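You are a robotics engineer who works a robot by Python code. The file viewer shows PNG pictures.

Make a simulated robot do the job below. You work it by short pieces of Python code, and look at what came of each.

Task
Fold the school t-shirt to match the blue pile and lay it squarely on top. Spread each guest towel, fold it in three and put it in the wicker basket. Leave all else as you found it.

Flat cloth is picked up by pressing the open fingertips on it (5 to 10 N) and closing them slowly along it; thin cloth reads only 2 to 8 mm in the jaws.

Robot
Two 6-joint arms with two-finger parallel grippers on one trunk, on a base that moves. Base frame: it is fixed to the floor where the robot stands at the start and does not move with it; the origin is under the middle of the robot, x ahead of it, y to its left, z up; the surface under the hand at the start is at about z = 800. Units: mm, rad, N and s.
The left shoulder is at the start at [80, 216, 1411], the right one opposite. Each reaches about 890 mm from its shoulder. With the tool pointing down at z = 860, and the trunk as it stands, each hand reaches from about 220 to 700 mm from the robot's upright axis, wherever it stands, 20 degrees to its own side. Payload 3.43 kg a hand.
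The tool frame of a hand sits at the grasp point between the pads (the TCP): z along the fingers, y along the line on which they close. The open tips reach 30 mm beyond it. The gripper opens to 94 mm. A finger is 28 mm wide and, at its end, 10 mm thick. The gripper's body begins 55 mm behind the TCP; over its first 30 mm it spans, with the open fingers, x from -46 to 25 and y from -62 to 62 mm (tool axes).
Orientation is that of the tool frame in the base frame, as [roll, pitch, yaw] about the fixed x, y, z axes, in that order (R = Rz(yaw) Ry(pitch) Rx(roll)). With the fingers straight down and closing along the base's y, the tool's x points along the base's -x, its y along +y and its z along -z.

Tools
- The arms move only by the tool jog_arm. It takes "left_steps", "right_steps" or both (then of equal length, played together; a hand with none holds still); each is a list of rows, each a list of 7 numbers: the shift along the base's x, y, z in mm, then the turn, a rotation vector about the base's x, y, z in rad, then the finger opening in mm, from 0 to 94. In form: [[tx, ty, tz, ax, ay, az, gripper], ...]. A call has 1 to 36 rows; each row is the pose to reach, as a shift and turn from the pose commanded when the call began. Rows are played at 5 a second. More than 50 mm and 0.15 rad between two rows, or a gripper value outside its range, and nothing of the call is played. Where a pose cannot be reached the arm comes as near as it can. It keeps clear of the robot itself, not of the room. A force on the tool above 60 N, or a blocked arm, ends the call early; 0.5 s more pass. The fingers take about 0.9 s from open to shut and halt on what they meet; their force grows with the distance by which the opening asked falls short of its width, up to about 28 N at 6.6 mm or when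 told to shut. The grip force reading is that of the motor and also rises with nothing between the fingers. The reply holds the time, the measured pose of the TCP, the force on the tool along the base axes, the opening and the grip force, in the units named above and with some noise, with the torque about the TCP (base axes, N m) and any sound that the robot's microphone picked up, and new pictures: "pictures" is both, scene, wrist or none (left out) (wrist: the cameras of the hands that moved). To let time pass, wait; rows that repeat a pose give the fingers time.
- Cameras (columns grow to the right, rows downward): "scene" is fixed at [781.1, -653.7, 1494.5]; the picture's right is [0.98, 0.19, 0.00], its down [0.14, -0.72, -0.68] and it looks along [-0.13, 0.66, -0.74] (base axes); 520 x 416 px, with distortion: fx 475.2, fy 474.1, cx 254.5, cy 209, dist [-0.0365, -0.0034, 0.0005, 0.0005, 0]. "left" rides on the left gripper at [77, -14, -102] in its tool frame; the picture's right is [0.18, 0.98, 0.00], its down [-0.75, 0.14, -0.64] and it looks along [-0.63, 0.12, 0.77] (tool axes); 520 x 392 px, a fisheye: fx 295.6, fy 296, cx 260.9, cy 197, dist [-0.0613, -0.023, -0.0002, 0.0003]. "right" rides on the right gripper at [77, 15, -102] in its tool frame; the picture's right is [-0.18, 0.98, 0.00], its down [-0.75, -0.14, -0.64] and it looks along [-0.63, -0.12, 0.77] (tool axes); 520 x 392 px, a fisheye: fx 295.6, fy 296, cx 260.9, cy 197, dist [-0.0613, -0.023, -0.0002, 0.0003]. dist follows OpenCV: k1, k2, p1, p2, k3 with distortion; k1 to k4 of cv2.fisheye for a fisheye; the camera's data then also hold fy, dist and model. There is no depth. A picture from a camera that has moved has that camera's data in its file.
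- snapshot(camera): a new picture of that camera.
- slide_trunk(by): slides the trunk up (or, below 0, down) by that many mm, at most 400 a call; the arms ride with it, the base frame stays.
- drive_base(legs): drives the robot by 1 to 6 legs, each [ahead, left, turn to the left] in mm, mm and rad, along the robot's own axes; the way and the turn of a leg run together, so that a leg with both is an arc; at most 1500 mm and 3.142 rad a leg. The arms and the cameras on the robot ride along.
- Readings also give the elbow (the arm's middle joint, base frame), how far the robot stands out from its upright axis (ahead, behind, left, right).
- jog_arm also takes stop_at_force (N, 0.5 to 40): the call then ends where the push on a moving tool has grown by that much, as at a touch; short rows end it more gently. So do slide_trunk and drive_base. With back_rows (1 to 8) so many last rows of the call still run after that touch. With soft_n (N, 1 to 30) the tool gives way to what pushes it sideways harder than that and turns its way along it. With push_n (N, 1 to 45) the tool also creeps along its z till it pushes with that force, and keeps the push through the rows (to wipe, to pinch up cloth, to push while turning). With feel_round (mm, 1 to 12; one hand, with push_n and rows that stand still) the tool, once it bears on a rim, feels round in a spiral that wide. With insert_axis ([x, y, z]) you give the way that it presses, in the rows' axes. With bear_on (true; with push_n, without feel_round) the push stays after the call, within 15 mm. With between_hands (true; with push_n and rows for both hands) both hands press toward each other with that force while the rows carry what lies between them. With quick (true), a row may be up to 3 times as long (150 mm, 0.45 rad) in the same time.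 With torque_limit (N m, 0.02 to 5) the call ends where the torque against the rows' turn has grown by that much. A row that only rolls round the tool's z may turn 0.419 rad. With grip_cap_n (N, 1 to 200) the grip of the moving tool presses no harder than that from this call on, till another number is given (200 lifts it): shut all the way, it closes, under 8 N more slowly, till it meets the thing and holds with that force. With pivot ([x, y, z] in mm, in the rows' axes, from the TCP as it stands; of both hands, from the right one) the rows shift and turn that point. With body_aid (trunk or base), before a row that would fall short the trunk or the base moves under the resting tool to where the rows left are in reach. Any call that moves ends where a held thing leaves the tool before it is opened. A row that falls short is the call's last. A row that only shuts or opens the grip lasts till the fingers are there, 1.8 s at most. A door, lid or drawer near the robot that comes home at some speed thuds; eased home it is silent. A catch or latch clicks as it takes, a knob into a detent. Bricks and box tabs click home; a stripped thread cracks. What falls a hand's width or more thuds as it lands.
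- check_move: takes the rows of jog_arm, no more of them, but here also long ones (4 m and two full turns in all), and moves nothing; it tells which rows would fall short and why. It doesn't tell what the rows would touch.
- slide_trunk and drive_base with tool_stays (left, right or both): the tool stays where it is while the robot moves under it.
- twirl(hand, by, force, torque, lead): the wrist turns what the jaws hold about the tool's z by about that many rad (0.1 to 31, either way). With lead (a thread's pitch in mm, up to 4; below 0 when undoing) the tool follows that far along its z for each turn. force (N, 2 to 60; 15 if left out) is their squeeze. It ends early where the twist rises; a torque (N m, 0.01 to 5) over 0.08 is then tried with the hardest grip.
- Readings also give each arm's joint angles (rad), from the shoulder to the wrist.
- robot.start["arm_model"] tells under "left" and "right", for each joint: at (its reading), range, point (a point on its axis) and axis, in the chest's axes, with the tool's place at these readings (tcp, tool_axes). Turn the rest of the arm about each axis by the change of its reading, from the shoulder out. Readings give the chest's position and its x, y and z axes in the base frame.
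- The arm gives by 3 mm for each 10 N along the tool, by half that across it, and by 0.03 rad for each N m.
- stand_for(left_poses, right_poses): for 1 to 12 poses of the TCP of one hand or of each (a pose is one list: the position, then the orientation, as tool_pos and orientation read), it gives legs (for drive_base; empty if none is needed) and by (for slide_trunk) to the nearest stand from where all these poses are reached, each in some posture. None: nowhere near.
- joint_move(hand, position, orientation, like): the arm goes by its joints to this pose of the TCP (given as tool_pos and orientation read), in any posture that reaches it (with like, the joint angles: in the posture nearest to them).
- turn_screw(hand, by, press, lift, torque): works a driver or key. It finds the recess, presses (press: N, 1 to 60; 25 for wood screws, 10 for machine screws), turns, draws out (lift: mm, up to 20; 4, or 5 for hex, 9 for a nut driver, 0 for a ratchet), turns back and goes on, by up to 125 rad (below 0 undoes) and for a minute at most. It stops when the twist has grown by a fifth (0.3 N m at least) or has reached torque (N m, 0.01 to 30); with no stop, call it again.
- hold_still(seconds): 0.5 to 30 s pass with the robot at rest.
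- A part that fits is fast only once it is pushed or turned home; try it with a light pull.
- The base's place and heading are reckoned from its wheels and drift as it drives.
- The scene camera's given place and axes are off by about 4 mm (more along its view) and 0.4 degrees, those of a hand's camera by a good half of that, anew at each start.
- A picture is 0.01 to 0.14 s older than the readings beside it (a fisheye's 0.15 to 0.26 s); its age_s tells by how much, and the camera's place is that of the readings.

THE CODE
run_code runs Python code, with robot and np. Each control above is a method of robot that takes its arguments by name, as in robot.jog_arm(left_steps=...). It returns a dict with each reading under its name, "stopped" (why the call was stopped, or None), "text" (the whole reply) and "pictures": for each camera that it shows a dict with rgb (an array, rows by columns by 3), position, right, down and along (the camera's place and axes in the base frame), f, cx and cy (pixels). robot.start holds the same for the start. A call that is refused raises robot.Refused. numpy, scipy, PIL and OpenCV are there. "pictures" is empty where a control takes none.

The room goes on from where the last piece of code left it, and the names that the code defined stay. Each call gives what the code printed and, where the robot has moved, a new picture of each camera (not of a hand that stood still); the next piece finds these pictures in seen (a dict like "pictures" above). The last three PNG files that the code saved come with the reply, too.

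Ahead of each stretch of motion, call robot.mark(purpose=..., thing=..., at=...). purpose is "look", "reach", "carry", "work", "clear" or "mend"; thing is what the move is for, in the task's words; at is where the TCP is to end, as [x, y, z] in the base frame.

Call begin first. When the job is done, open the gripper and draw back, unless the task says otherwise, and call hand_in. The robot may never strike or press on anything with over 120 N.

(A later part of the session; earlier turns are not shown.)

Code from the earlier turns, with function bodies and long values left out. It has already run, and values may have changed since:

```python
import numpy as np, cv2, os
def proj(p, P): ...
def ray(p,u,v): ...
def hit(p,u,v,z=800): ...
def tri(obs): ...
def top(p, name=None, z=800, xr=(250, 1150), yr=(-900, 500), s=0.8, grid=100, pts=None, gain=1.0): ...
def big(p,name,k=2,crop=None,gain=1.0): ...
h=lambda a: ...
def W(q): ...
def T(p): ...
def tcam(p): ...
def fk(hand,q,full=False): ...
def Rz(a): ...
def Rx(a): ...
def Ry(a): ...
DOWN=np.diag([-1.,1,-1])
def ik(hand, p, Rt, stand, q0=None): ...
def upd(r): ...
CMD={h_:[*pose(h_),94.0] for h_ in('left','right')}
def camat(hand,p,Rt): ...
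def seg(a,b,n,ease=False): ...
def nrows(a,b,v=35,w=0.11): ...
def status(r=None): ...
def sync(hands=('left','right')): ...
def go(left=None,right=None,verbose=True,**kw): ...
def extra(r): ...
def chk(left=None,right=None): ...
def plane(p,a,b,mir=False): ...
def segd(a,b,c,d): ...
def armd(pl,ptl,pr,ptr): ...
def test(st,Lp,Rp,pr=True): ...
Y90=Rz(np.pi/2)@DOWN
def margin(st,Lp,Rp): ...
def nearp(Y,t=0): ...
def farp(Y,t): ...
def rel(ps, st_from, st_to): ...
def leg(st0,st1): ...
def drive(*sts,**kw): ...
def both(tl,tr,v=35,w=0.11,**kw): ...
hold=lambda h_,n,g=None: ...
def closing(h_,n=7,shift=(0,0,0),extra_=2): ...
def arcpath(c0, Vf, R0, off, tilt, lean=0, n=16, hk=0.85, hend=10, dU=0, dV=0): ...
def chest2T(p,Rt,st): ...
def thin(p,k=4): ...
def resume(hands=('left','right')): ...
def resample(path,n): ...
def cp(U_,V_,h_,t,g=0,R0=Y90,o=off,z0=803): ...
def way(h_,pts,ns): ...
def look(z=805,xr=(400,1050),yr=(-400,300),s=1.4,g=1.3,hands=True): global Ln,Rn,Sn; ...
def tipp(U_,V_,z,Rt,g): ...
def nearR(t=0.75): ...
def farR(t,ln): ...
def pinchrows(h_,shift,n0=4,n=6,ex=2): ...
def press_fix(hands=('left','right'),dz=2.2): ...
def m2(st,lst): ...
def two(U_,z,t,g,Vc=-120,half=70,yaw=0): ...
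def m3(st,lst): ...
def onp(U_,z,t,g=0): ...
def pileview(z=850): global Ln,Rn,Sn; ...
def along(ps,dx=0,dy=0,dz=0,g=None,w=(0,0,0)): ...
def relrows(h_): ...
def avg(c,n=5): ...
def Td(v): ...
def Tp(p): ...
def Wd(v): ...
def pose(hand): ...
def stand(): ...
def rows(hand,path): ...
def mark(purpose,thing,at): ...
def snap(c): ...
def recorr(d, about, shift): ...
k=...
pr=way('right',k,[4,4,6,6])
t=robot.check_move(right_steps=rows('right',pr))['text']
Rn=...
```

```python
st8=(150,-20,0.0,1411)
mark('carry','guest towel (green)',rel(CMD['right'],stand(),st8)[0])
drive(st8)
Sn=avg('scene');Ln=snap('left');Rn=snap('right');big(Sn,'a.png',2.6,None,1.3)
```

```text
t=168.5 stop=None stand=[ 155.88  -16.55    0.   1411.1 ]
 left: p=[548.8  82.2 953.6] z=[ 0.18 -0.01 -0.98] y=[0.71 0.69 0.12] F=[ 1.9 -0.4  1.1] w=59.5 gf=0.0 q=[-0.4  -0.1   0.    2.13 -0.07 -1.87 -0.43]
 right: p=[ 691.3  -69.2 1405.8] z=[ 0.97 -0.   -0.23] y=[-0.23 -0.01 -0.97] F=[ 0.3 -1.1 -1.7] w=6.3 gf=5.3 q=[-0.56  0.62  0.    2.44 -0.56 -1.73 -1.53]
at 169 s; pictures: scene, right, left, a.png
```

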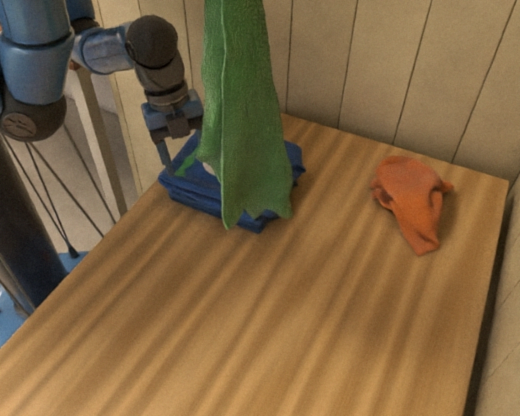

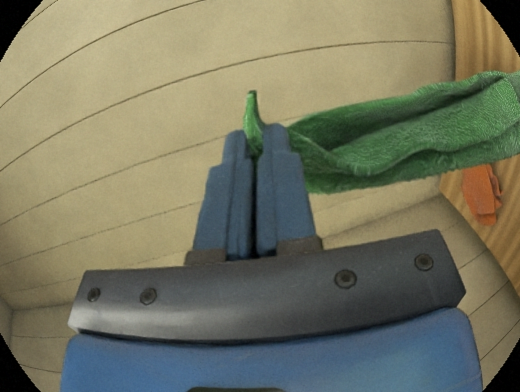

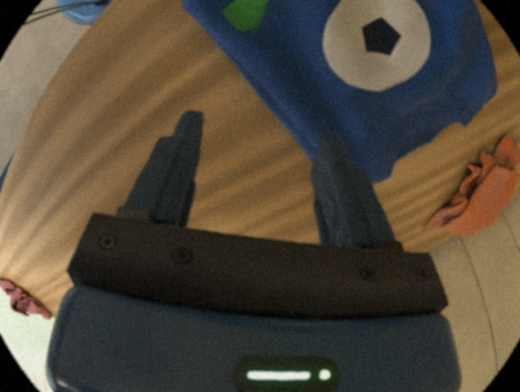

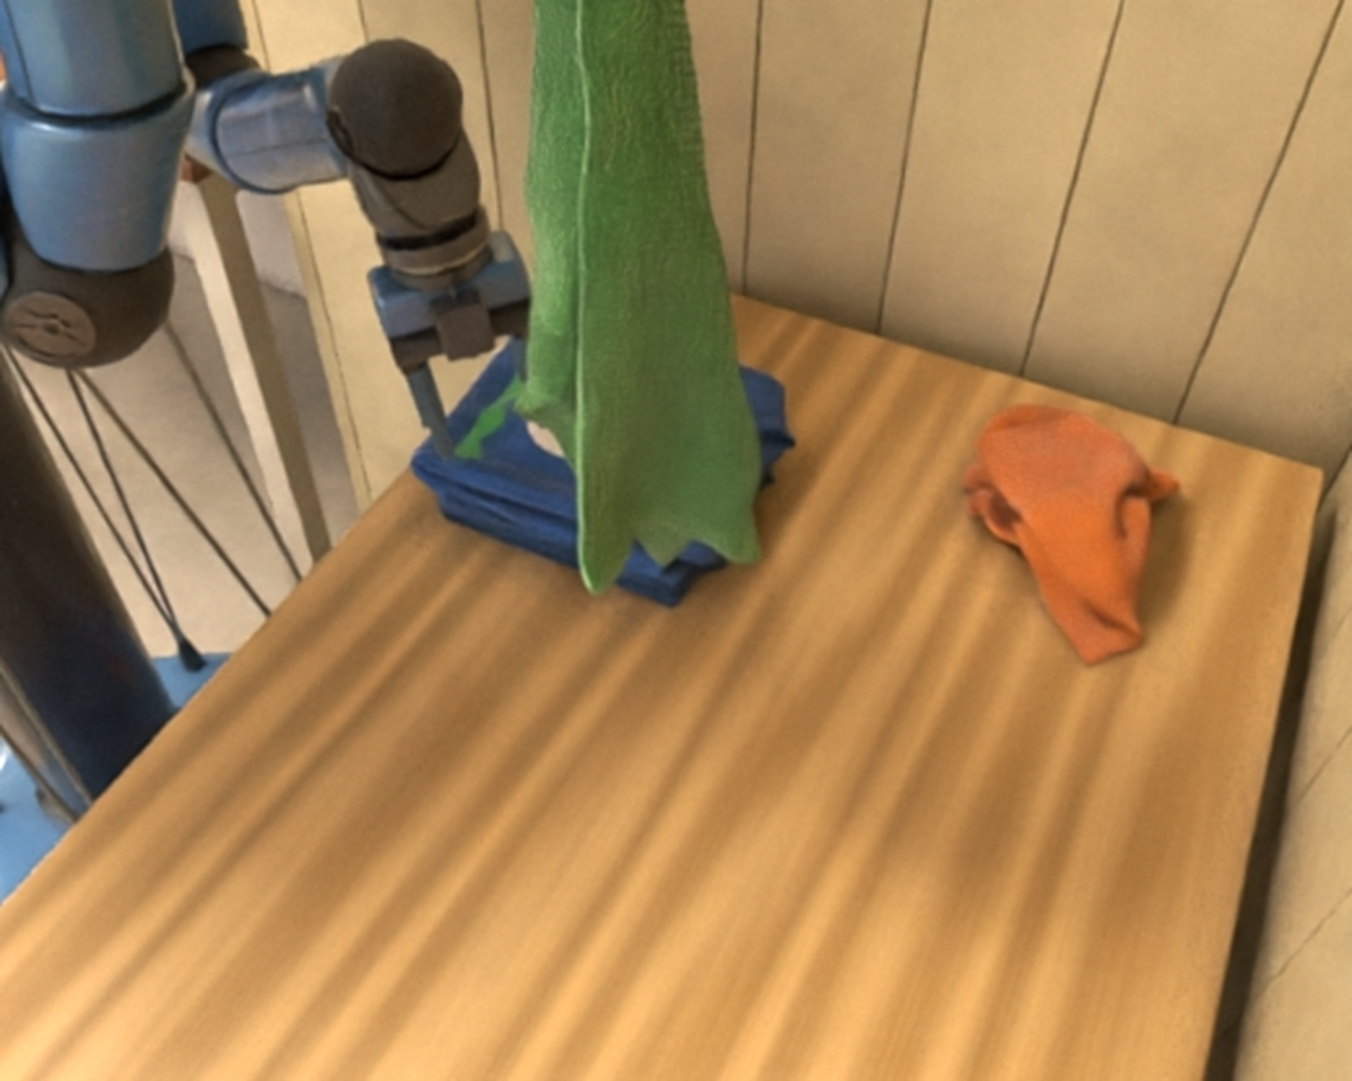

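```python
def hitV(p,u,v,V_):
    d=ray(p,u,v);return p['position']+d*(V_-p['position'][1])/d[1]
for n,px in dict(side=(198,157),b1=(228,229),b2=(254,217),b3=(291,216),top=(235,0)).items():
    print(n,[hitV(Sn,*px,V_).round() for V_ in(-140,-100,-60,-20,20)])
big(Sn,'a.png',5,(170,0,320,245),1.6)
```

```text
side [array([ 729., -140., 1198.]), array([ 700., -100., 1156.]), array([ 671.,  -60., 1113.]), array([ 642.,  -20., 1070.]), array([ 613.,   20., 1027.])]
b1 [array([ 757., -140., 1108.]), array([ 732., -100., 1052.]), array([707., -60., 997.]), array([682., -20., 941.]), array([658.,  20., 885.])]
b2 [array([ 788., -140., 1143.]), array([ 768., -100., 1093.]), array([ 747.,  -60., 1042.]), array([727., -20., 991.]), array([707.,  20., 940.])]
b3 [array([ 827., -140., 1164.]), array([ 812., -100., 1117.]), array([ 797.,  -60., 1069.]), array([ 782.,  -20., 1021.]), array([767.,  20., 974.])]
top [array([ 774., -140., 1356.]), array([ 751., -100., 1336.]), array([ 729.,  -60., 1316.]), array([ 707.,  -20., 1296.]), array([ 684.,   20., 1276.])]
at 169 s; pictures: a.png
```

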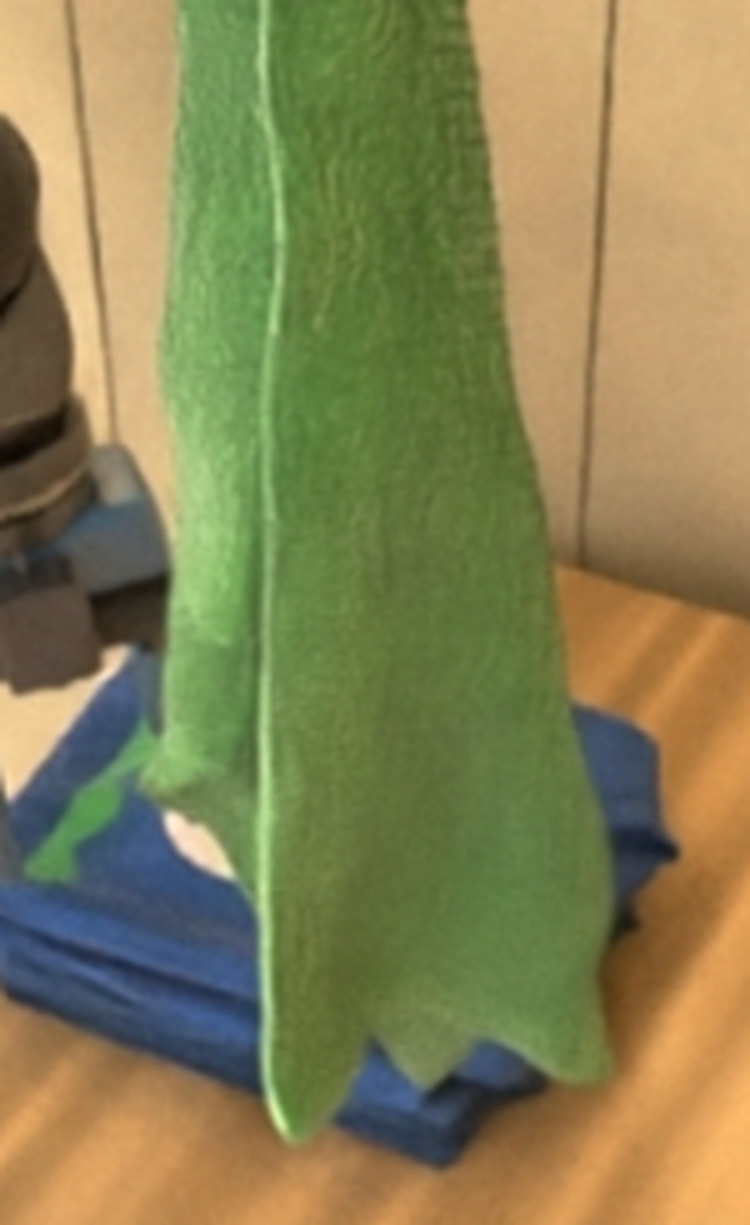

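```python
tl=tipp(575,75,1060,Rz(-0.8)@Ry(-1.25)@DOWN,50)
pl=seg(CMD['left'],tl,nrows(CMD['left'],tl),True)
print(ik('left',tl[0],tl[1],stand())[:2]);t=robot.check_move(left_steps=rows('left',pl))['text'];print(t)
if t.startswith('every'):
    mark('reach','guest towel (green)',tl[0]);go(left=pl)
    Ln=avg('left');Sn=avg('scene');big(Ln,'a.png',2.6,None,1.3)
```

```text
(array([ 0.18622542, -0.45114203,  0.        ,  2.34300759,  1.04190562, -1.16547501, -1.04170244]), 1.0318829362736649e-12)
every row is in reach
t=175.0 stop=None stand=[ 155.34  -15.65    0.01 1411.1 ]
 left: p=[ 554.1   95.  1069.5] z=[ 0.66 -0.68 -0.32] y=[0.72 0.7  0.  ] F=[ 1.2 -0.1 -0.6] w=49.6 gf=0.1 q=[ 0.19 -0.45  0.    2.35  1.03 -1.17 -1.03]
 right: p=[ 691.2  -72.  1405.7] z=[ 0.97 -0.   -0.23] y=[-0.23 -0.   -0.97] F=[ 1.9 -1.4 -1.6] w=6.3 gf=5.1 q=[-0.56  0.62  0.    2.44 -0.55 -1.74 -1.53]
  >> left joints allow a turn about the tool's z of: [1.92, -4.014]
at 175 s; pictures: scene, left, a.png
```

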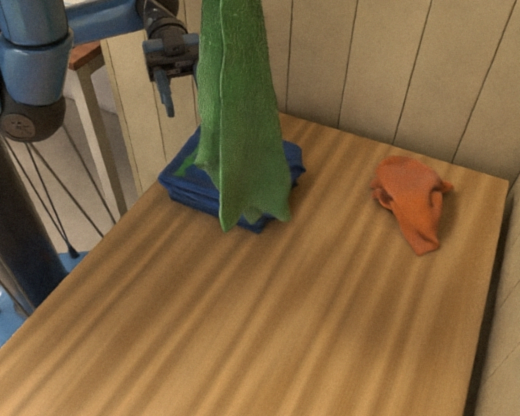

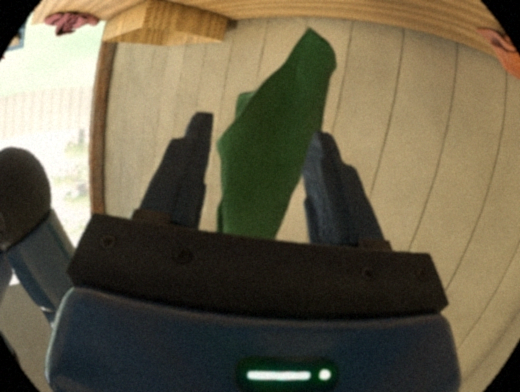

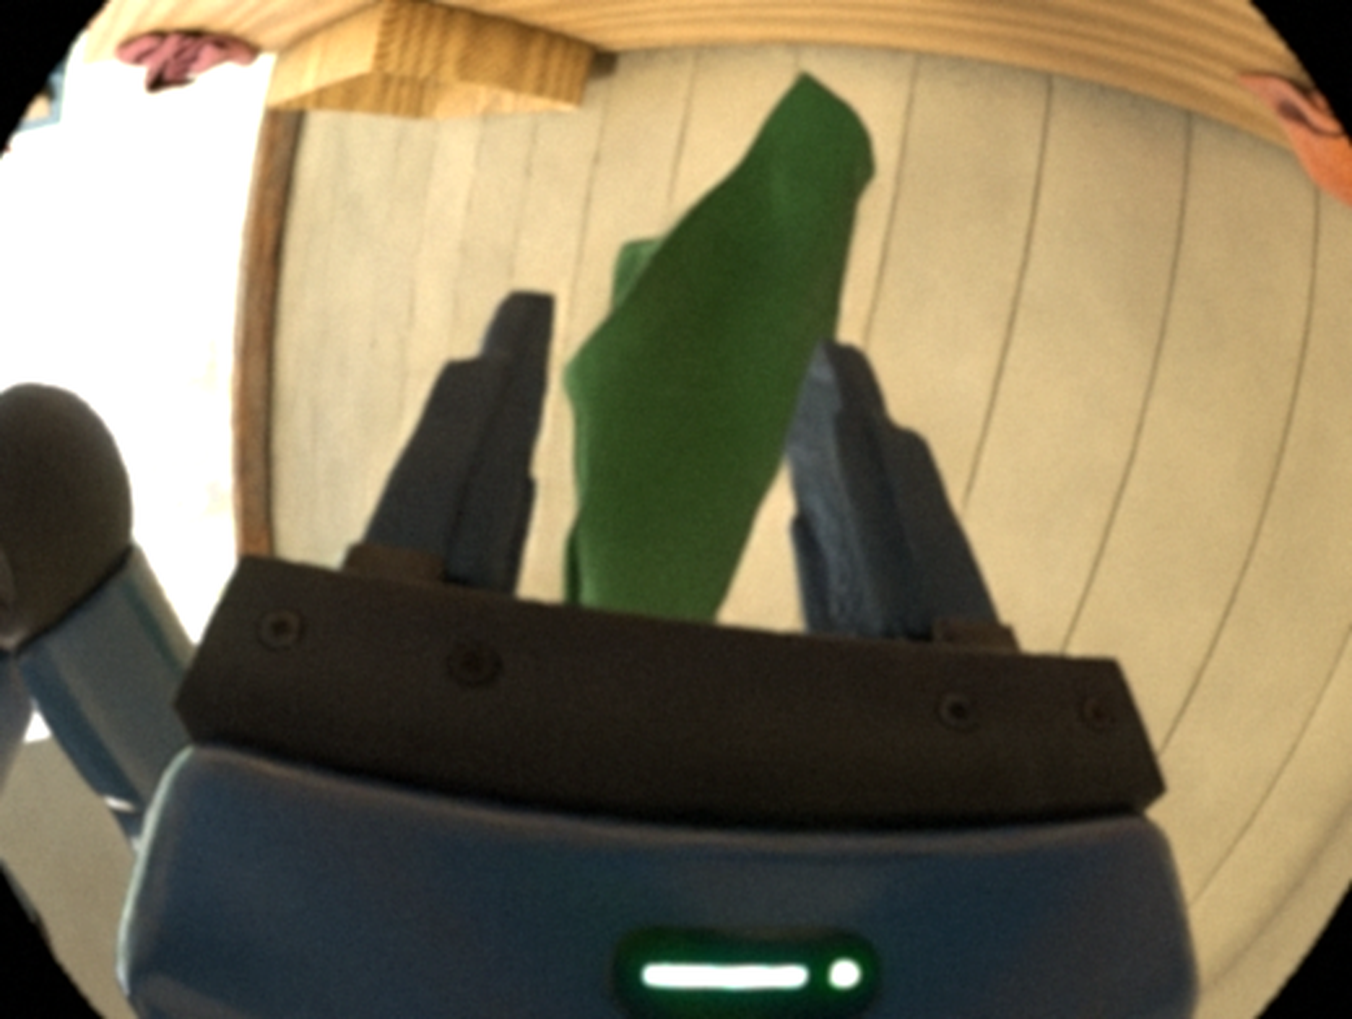

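```python
big(Sn,'a.png',7,(130,20,310,245),1.7)
print('side',tri([(Sn,195.5,160),(Ln,217.5,144)]));print('diag',tri([(Sn,254,220),(Ln,310,28)]));print('b1',tri([(Sn,225,231),(Ln,240,93)]));print('b3',tri([(Sn,289,219),(Ln,336,66)]))
p,Rt=pose('left')
for s_ in(-1,1):print(np.round(proj(Sn,p+Rt@[0,s_*30,30])[:2],1))
top(Ln,'b.png',z=800,xr=(700,1150),yr=(-700,300),s=1.0,grid=50)
```

```text
side (array([ 656.44980976,  -49.82192198, 1093.10466674]), [2.4564816112384773, 2.4564816112385253])
diag (array([712.88365592,  -1.37625251, 954.89936341]), [4.632435510326177, 4.632435510326343])
b1 (array([ 723.18271731,  -97.92462766, 1039.95792572]), [2.7985080369581397, 2.798508036958055])
b3 (array([769.82949299,   2.15741281, 984.40752606]), [2.06905335412014, 2.069053354119988])
[173.6 115.8]
[212.  108.7]
at 175 s; pictures: a.png, b.png
```

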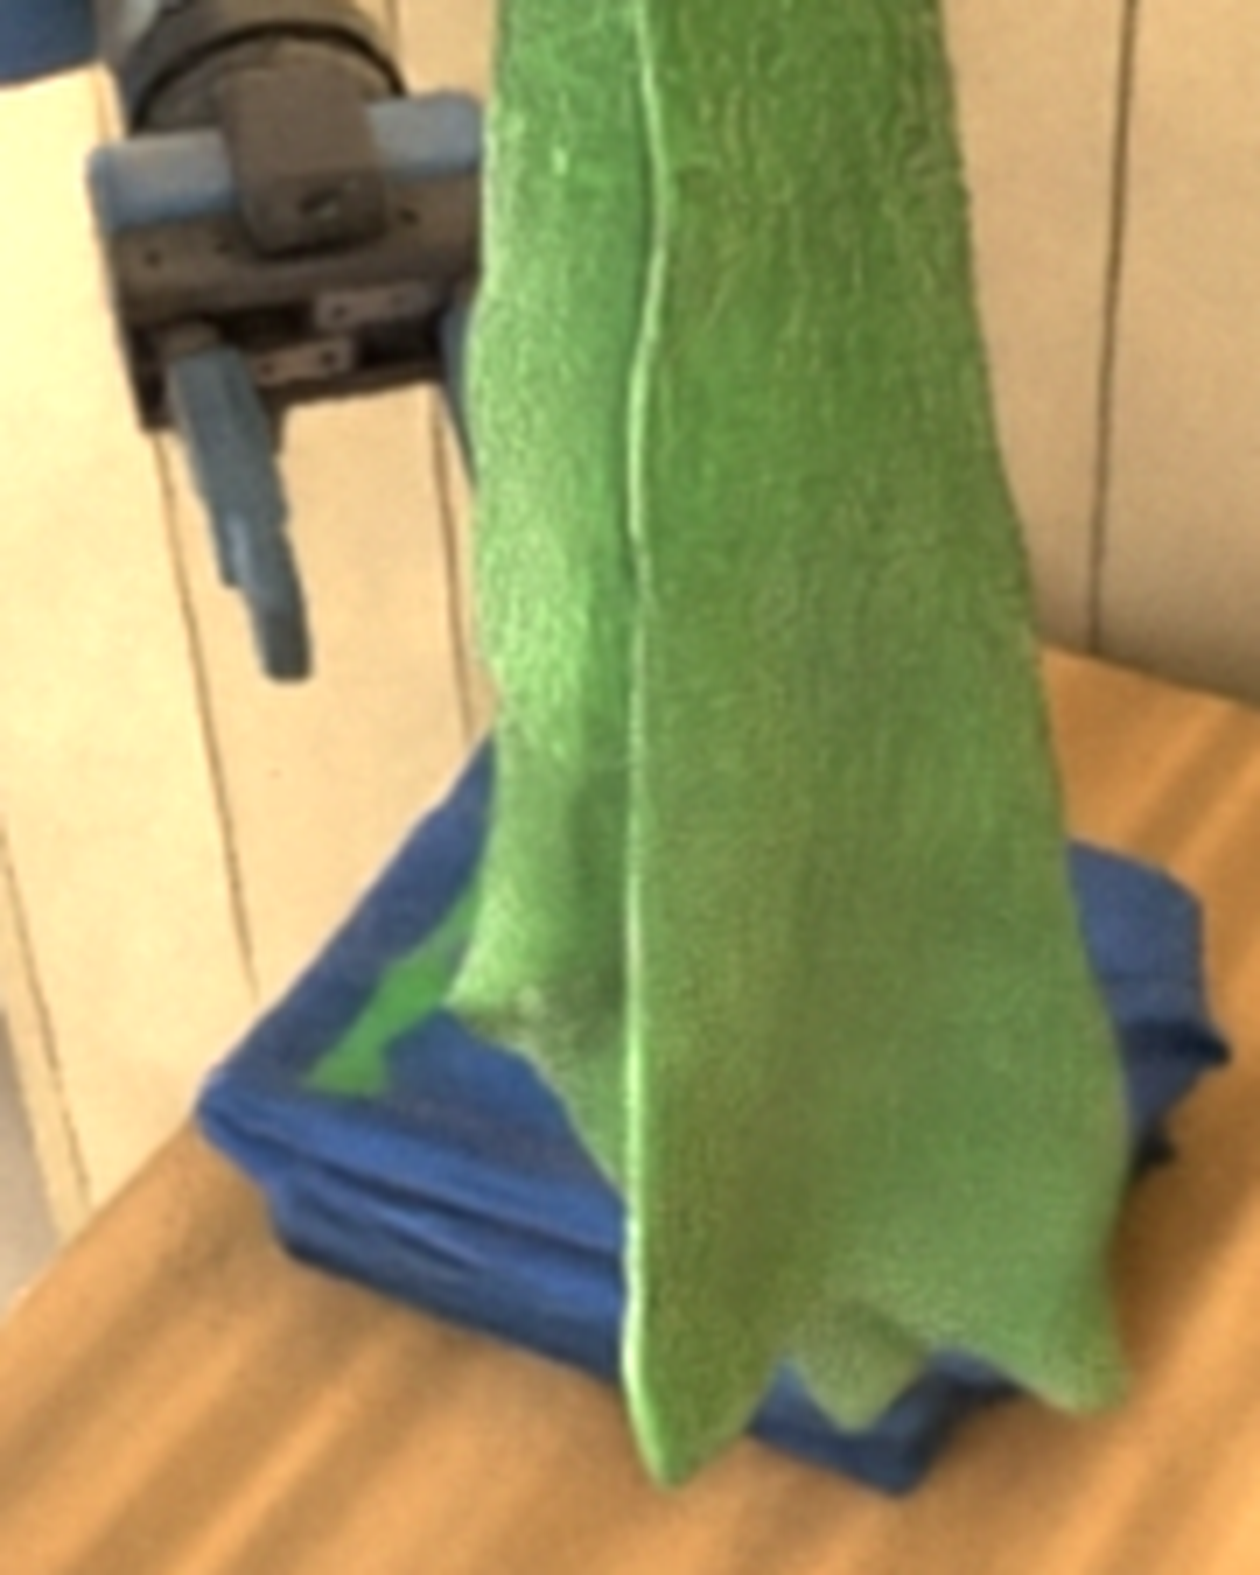

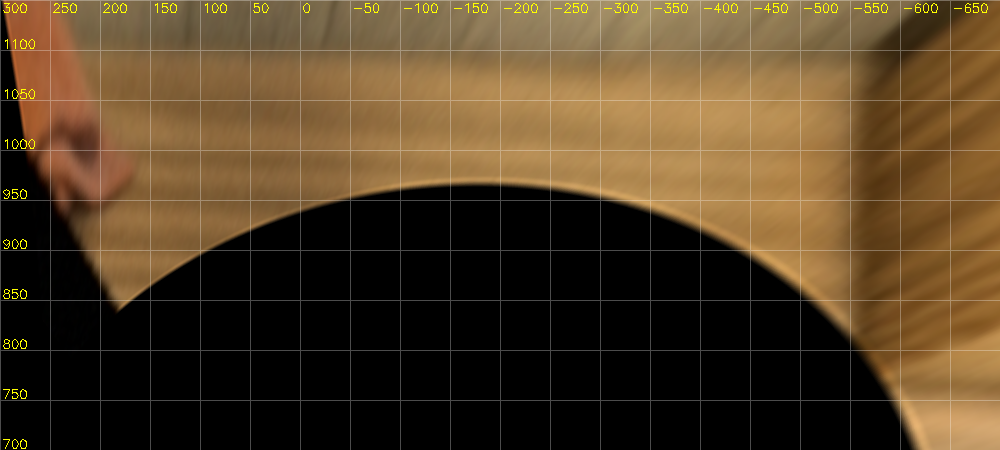

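```python
for U_,t in[(830,0.4),(850,0.35),(870,0.3),(850,0.45)]:
    p=tipp(U_,-70,1280,Ry(-t)@Rz(-0.1)@DOWN,0);q,e,pts=ik('right',p[0],p[1],stand());print(U_,t,q.round(2),round(e),pts[3].round())
tr=tipp(850,-70,1280,Ry(-0.45)@Rz(-0.1)@DOWN,0)
pr=seg(CMD['right'],tr,nrows(CMD['right'],tr,w=0.1),True)
t=robot.check_move(right_steps=rows('right',pr))['text'];print(len(pr),t)
```

```text
830 0.4 [-0.31  0.94  0.    1.6  -0.16 -2.01  0.3 ] 40 [ 535. -133. 1228.]
850 0.35 [-0.29  1.03  0.    1.42 -0.13 -2.01  0.31] 34 [ 552. -134. 1258.]
870 0.3 [-0.27  1.14  0.    1.21 -0.1  -2.01  0.32] 24 [ 568. -136. 1295.]
850 0.45 [-0.3   0.98  0.    1.54 -0.16 -2.01  0.3 ] 22 [ 542. -133. 1240.]
19 right hand would fall short: row 11, 12, 13, 14, 15, 16, 17, 18, 19 (row 11: joint 5 at its end (1 is at the shoulder); short by 4.0 mm and 0.07 rad; no clear posture reaches the last pose from here; it does with the base -71.0 mm ahead and 71.0 to the left; it does with the tool turned by [0.087, -0.227, 0.07] rad about the base axes; with body_aid the robot looks for a place from which the rows are in reach)
at 175 s; pictures: scene
```

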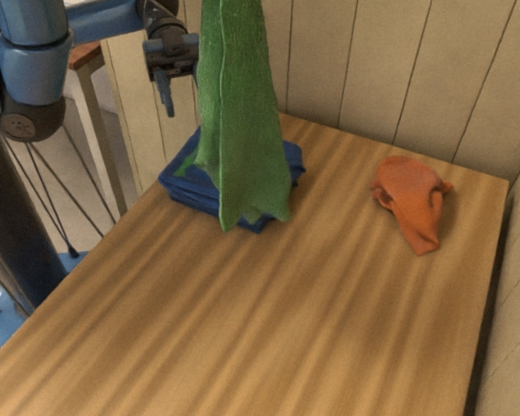

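```python
tr=tipp(855,-80,1272,Ry(-0.64)@Rz(-0.15)@DOWN,0)
pr=seg(CMD['right'],tr,nrows(CMD['right'],tr,w=0.1),True)
t=robot.check_move(right_steps=rows('right',pr))['text'];print(len(pr),t)
if t.startswith('every'):
    mark('work','guest towel (green)',tr[0]);go(right=pr)
    Ln=avg('left');Sn=avg('scene');big(Ln,'a.png',4,(130,0,450,250),1.7);big(Sn,'b.png',3.5,(220,20,480,370),1.5)
```

```text
19 every row is in reach
t=179.4 stop=None stand=[ 155.34  -15.65    0.01 1411.1 ]
 left: p=[ 554.5   95.2 1070.1] z=[ 0.66 -0.68 -0.32] y=[0.72 0.7  0.  ] F=[ 1.2  0.  -0.5] w=49.6 gf=0.0 q=[ 0.19 -0.45  0.    2.35  1.03 -1.17 -1.03]
 right: p=[ 837.2  -83.2 1295.9] z=[ 0.6 -0.  -0.8] y=[0.12 0.99 0.09] F=[-0.4 -0.9  0.3] w=6.3 gf=5.1 q=[-0.3   0.88  0.    1.7  -0.19 -1.96  0.32]
  >> right joints allow a turn about the tool's z of: [2.618, -3.316]
at 179 s; pictures: scene, right, a.png, b.png
```

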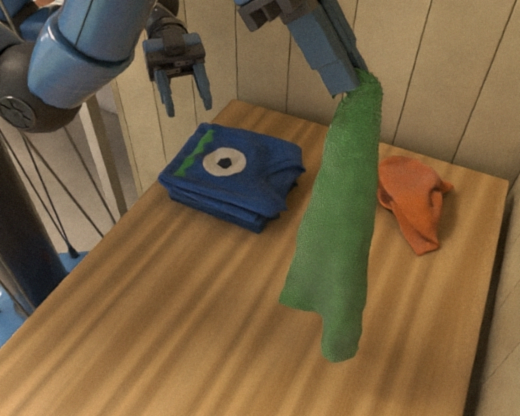

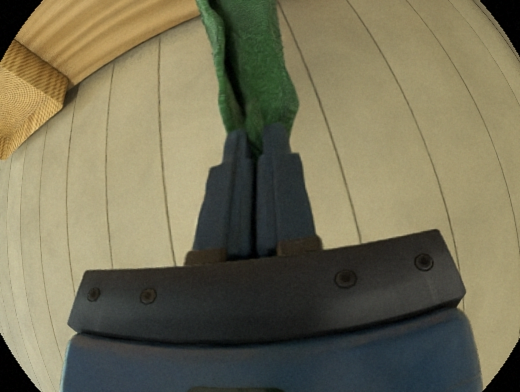

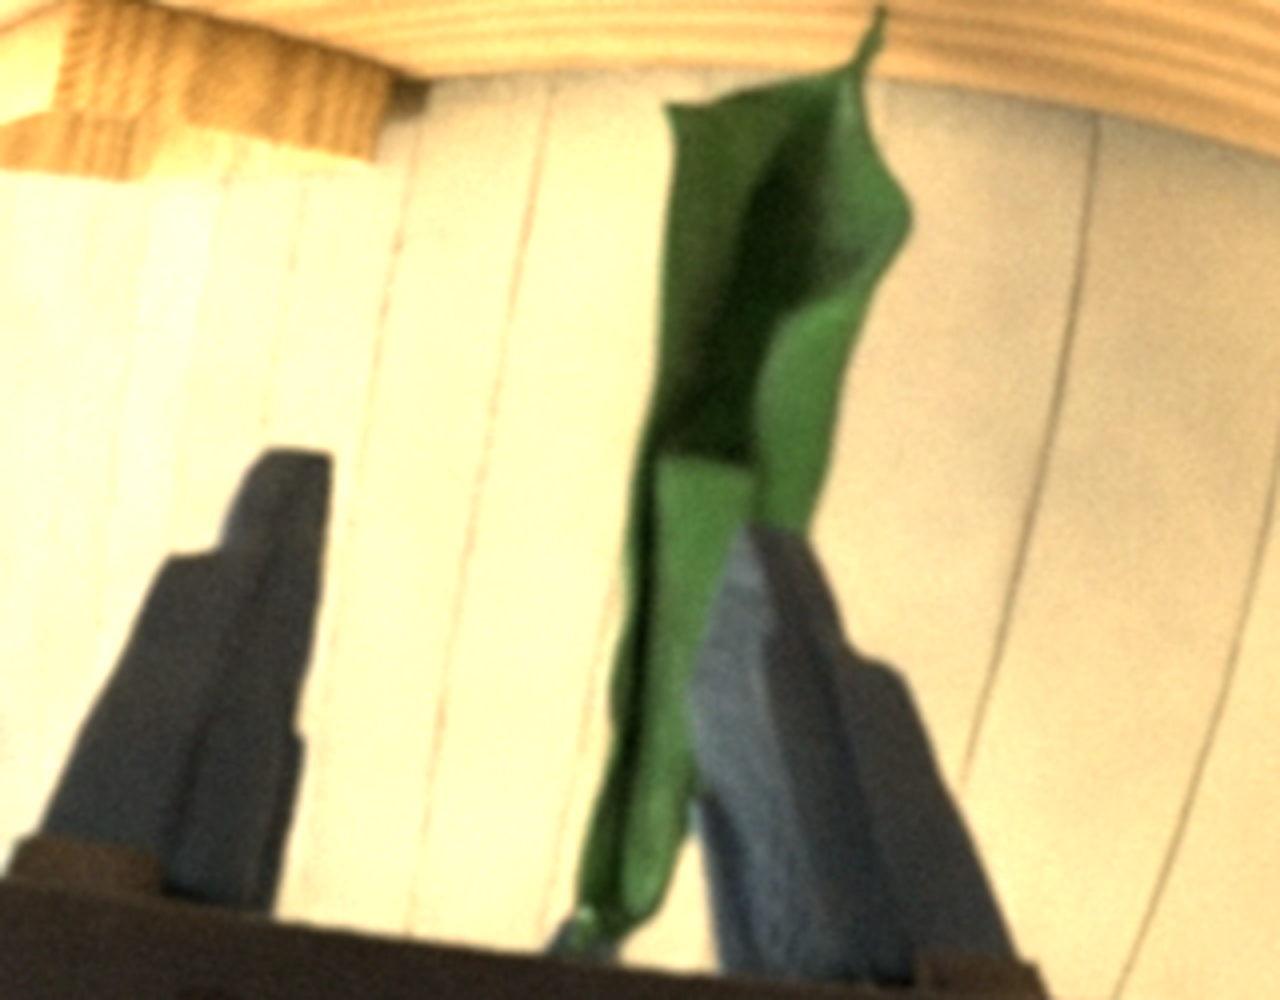

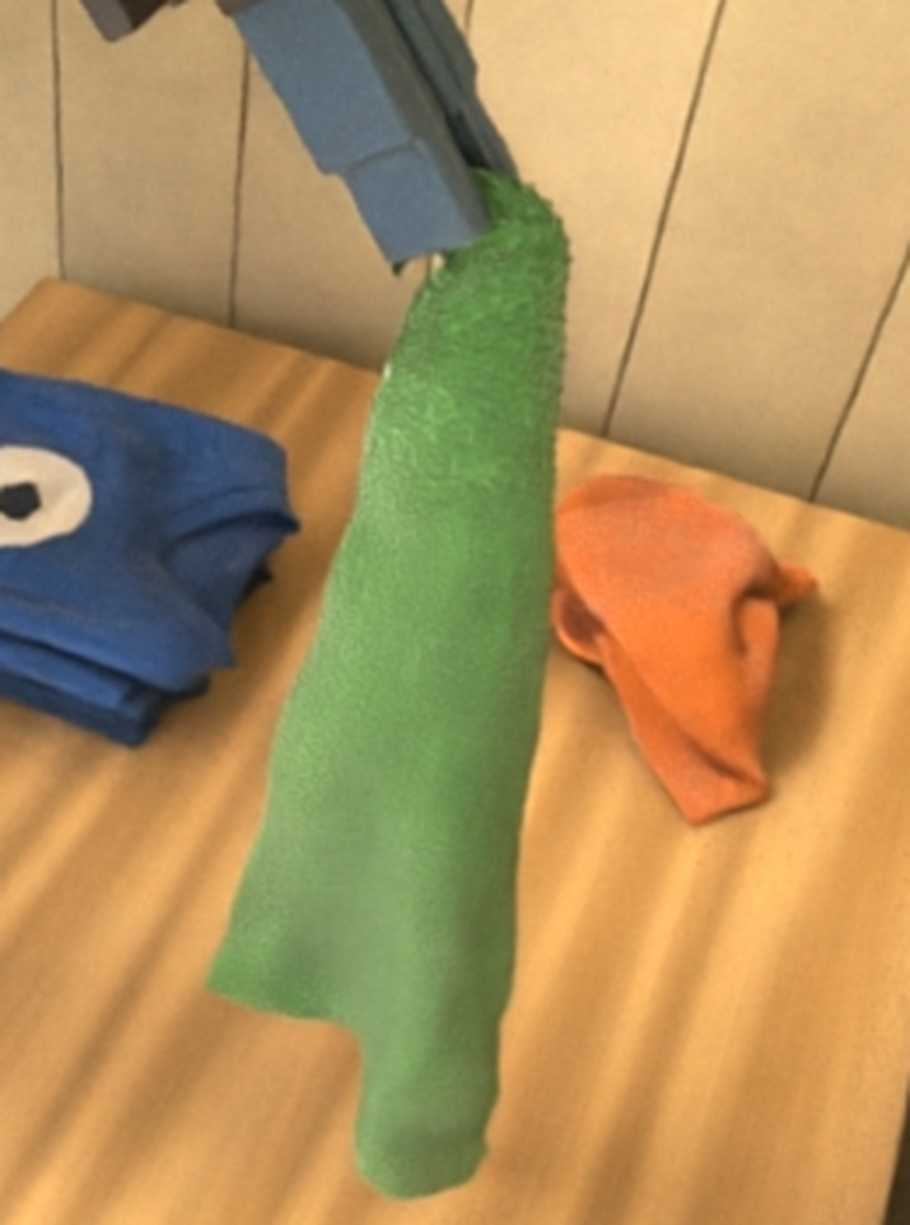

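```python
b1,e=tri([(Sn,279.5,302),(Ln,297,26)]);print('b1',b1,e,np.linalg.norm(b1-np.array([855,-83,1272])))
print('bottom edge further in',tri([(Sn,321,313),(Ln,322,20)]))
d=ray(Ln,294,114)
for s_ in(380,400,420,440,460): q=Ln['position']+d*s_;print(q.round(),round(np.linalg.norm(q-np.array([855,-83,1272]))))
# epipolar check of bottom edge points
for px in[(305,26),(315,22),(330,19),(340,17)]:
    d=ray(Ln,*px);print(px,[(np.round(Ln['position']+d*s_),np.round(proj(Sn,Ln['position']+d*s_)[:2])) for s_ in(420,460,500)])
```

```text
b1 [801.8656026  -91.42849277 922.99474981] [0.8760635402302399, 0.8760635402301552] 353.1274109160865
bottom edge further in (array([852.18344895, -74.44342061, 898.19446514]), [8.798031586949023, 8.798031586948934])
[ 770.  -47. 1054.] 236
[ 786.  -58. 1056.] 228
[ 802.  -69. 1057.] 222
[ 819.  -81. 1058.] 217
[ 835.  -92. 1059.] 214
(305, 26) [(array([788., -68., 927.]), array([277., 284.])), (array([819., -91., 917.]), array([290., 309.])), (array([ 851., -114.,  907.]), array([304., 336.]))]
(315, 22) [(array([793., -57., 918.]), array([284., 283.])), (array([825., -78., 907.]), array([297., 308.])), (array([ 857., -100.,  896.]), array([312., 333.]))]
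(330, 19) [(array([802., -39., 909.]), array([294., 280.])), (array([834., -59., 897.]), array([308., 303.])), (array([867., -79., 885.]), array([323., 327.]))]
(340, 17) [(array([807., -26., 902.]), array([300., 277.])), (array([840., -45., 890.]), array([315., 300.])), (array([873., -64., 878.]), array([330., 323.]))]
at 179 s; pictures: none, as the robot has not moved
```

```python
Rg=Rz(-0.05)@Ry(-1.3)@DOWN
tl=tipp(765,-87,955,Rg,42)
pl=seg(CMD['left'],tl,nrows(CMD['left'],tl,v=28),True)
print(margin(stand(),pl,[CMD['right']]*len(pl)));t=robot.check_move(left_steps=rows('left',pl))['text'];print(t)
if t.startswith('every'):
    mark('reach','guest towel (green)',tl[0]);go(left=pl)
    Ln=avg('left',2);Sn=avg('scene',2);big(Ln,'a.png',4,(130,0,450,250),1.7);big(Sn,'b.png',4,(150,170,400,400),1.5)
```

```text
(0.0, 203, np.float64(0.04), np.float64(1.4))
every row is in reach
t=185.1 stop=None stand=[ 155.34  -15.65    0.01 1411.1 ]
 left: p=[735.4 -86.3 963.4] z=[ 0.96 -0.04 -0.27] y=[0.04 1.   0.  ] F=[ 4.3 -0.5 -1. ] w=43.6 gf=0.1 q=[-0.74  0.16  0.    1.41 -1.16 -0.73  1.26]
 right: p=[ 837.2  -83.3 1295.8] z=[ 0.6 -0.  -0.8] y=[0.12 0.99 0.09] F=[-1.2 -1.1  0.1] w=6.3 gf=4.7 q=[-0.3   0.88  0.    1.7  -0.19 -1.96  0.32]
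  >> left joints allow a turn about the tool's z of: [4.189, -1.745]
at 185 s; pictures: scene, left, a.png, b.png
```

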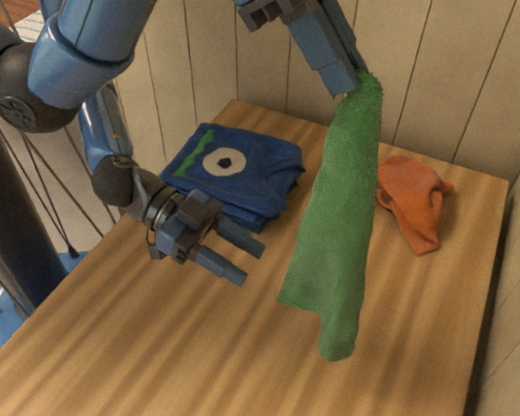

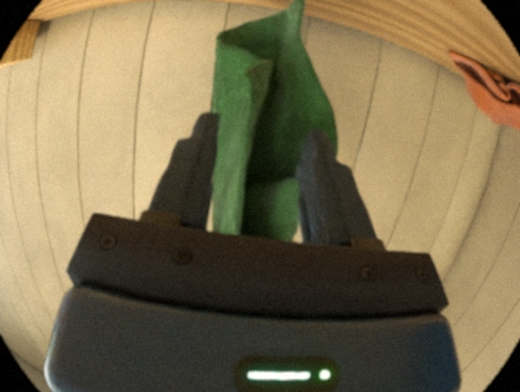

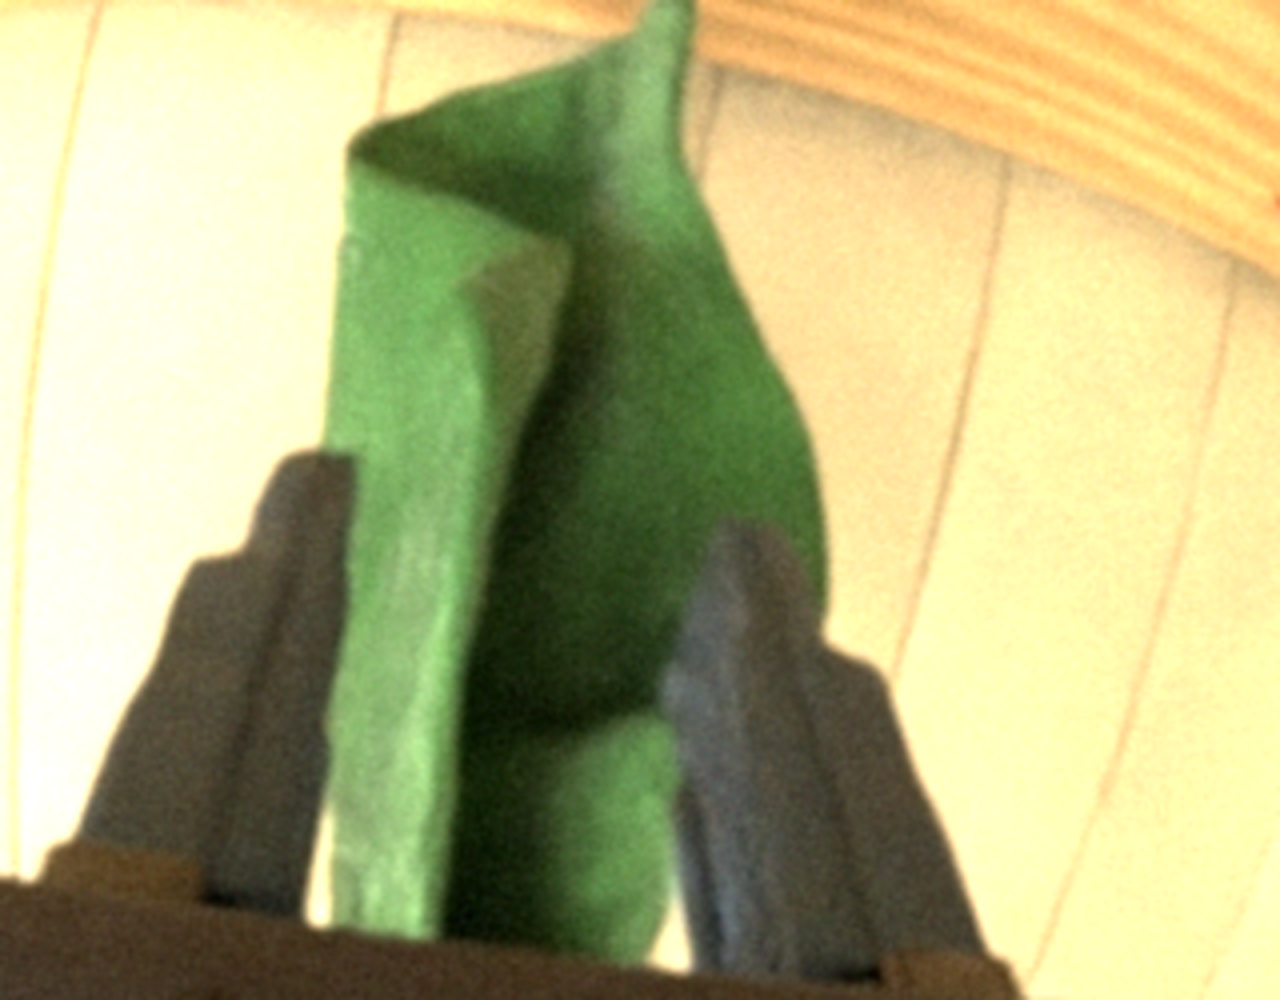

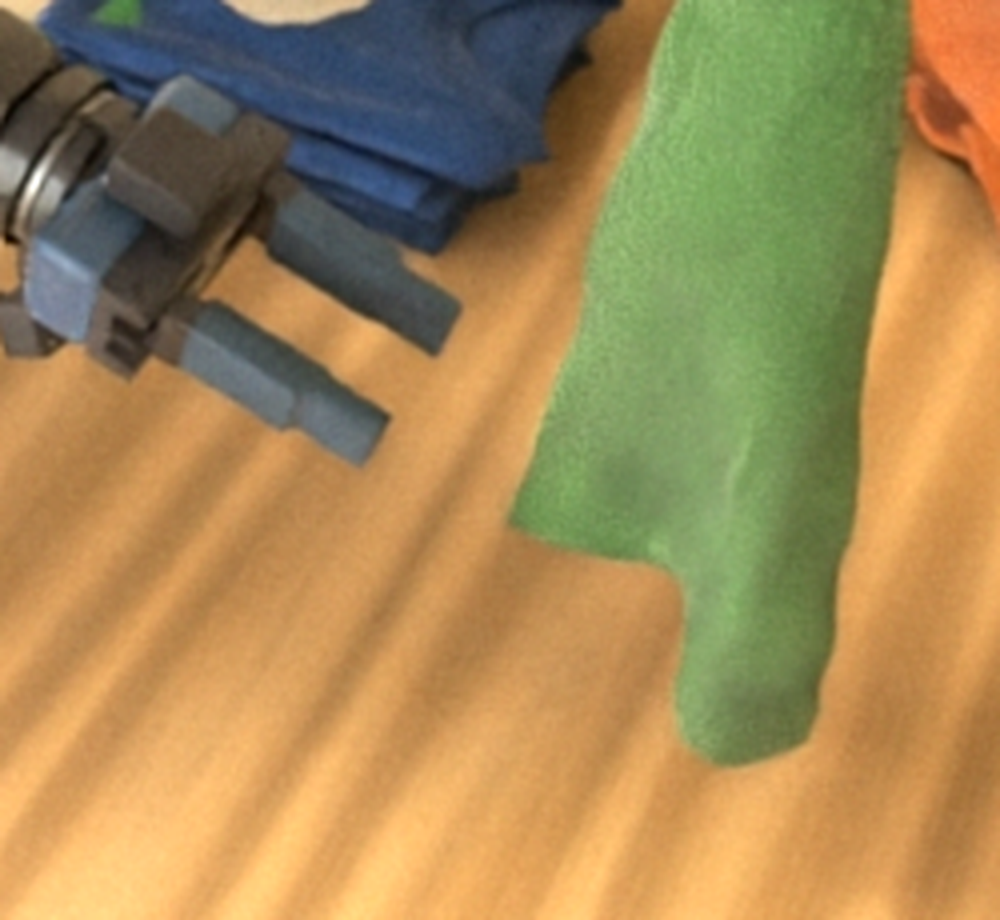

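```python
for px in[(246,72),(272,60)]: print(px,tri([(Sn,277.5,301),(Ln,*px)]))
print('bend',tri([(Sn,320,314),(Ln,217,38)]))
p,Rt=pose('left')
for s_ in(-1,1):print(np.round(proj(Sn,p+Rt@[0,s_*27,30])[:2],1))
print('seen',(375/4+150,440/4+170),(450/4+150,330/4+170))
```

```text
(246, 72) (array([799.41078734, -97.5896288 , 921.6053269 ]), [6.880935526282071, 6.880935526282244])
(272, 60) (array([796.56037405, -86.59422458, 909.64252914]), [3.2639889335030903, 3.263988933502938])
bend (array([ 853.59627134, -107.57972382,  907.49637225]), [29.67454641668786, 29.674546416687846])
[246.1 291.4]
[265.5 262.6]
seen (243.75, 280.0) (262.5, 252.5)
at 185 s; pictures: none, as the robot has not moved
```

```python
Lprev=camat('left',np.array([554.5,95.2,1070.1]),Rz(-0.8+0.008)@Ry(-1.245)@DOWN)
for px in[(246,72),(272,60)]: print(px,tri([(Lprev,297,26),(Ln,*px)]))
print(Ln['position'])
for z_ in(20,40,60,80):
    print(z_,[np.round(proj(Ln,p+Rt@[x_,0,30+z_])[:2]) for x_ in(0,20,40)])
```

```text
(246, 72) (array([ 818.74346164, -104.21119871,  917.68246097]), [0.6245365070543096, 0.6245365070543784])
(272, 60) (array([804.7865997 , -91.39999915, 914.47149484]), [7.2479850163846, 7.24798501638445])
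[615.81270865 -95.38647718 918.1       ]
20 [array([262., 129.]), array([269.,  98.]), array([276.,  64.])]
40 [array([262., 115.]), array([268.,  87.]), array([274.,  57.])]
60 [array([262., 104.]), array([267.,  78.]), array([273.,  51.])]
80 [array([262.,  94.]), array([267.,  70.]), array([272.,  45.])]
at 185 s; pictures: none, as the robot has not moved
```

```python
sync(['left'])
k=[tipp(785,-97,940,Rg,42),tipp(838,-97,929,Rg,42),tipp(838,-97,929,Rg,0)]
pl=way('left',k,[2,4,4])+[k[-1]]
mark('reach','guest towel (green)',pl[-1][0]);go(left=pl)
Ln=avg('left',2);Sn=avg('scene',2);big(Ln,'a.png',4,(130,0,450,250),1.7);big(Sn,'b.png',4,(150,170,400,400),1.5)
```

```text
t=189.0 stop=None stand=[ 155.34  -15.65    0.01 1411.1 ]
 left: p=[809.3 -95.9 937.6] z=[ 0.96 -0.05 -0.27] y=[ 0.05  1.   -0.  ] F=[ 5.9  0.  -0.6] w=6.9 gf=16.1 q=[-0.65  0.37  0.    1.01 -1.36 -0.58  1.5 ]
 right: p=[ 837.2  -83.2 1295.8] z=[ 0.6 -0.  -0.8] y=[0.12 0.99 0.09] F=[ 0.1 -0.4 -0.3] w=6.3 gf=5.0 q=[-0.3   0.88  0.    1.7  -0.19 -1.96  0.32]
  >> left joints allow a turn about the tool's z of: [4.538, -1.396]
at 189 s; pictures: scene, left, a.png, b.png
```

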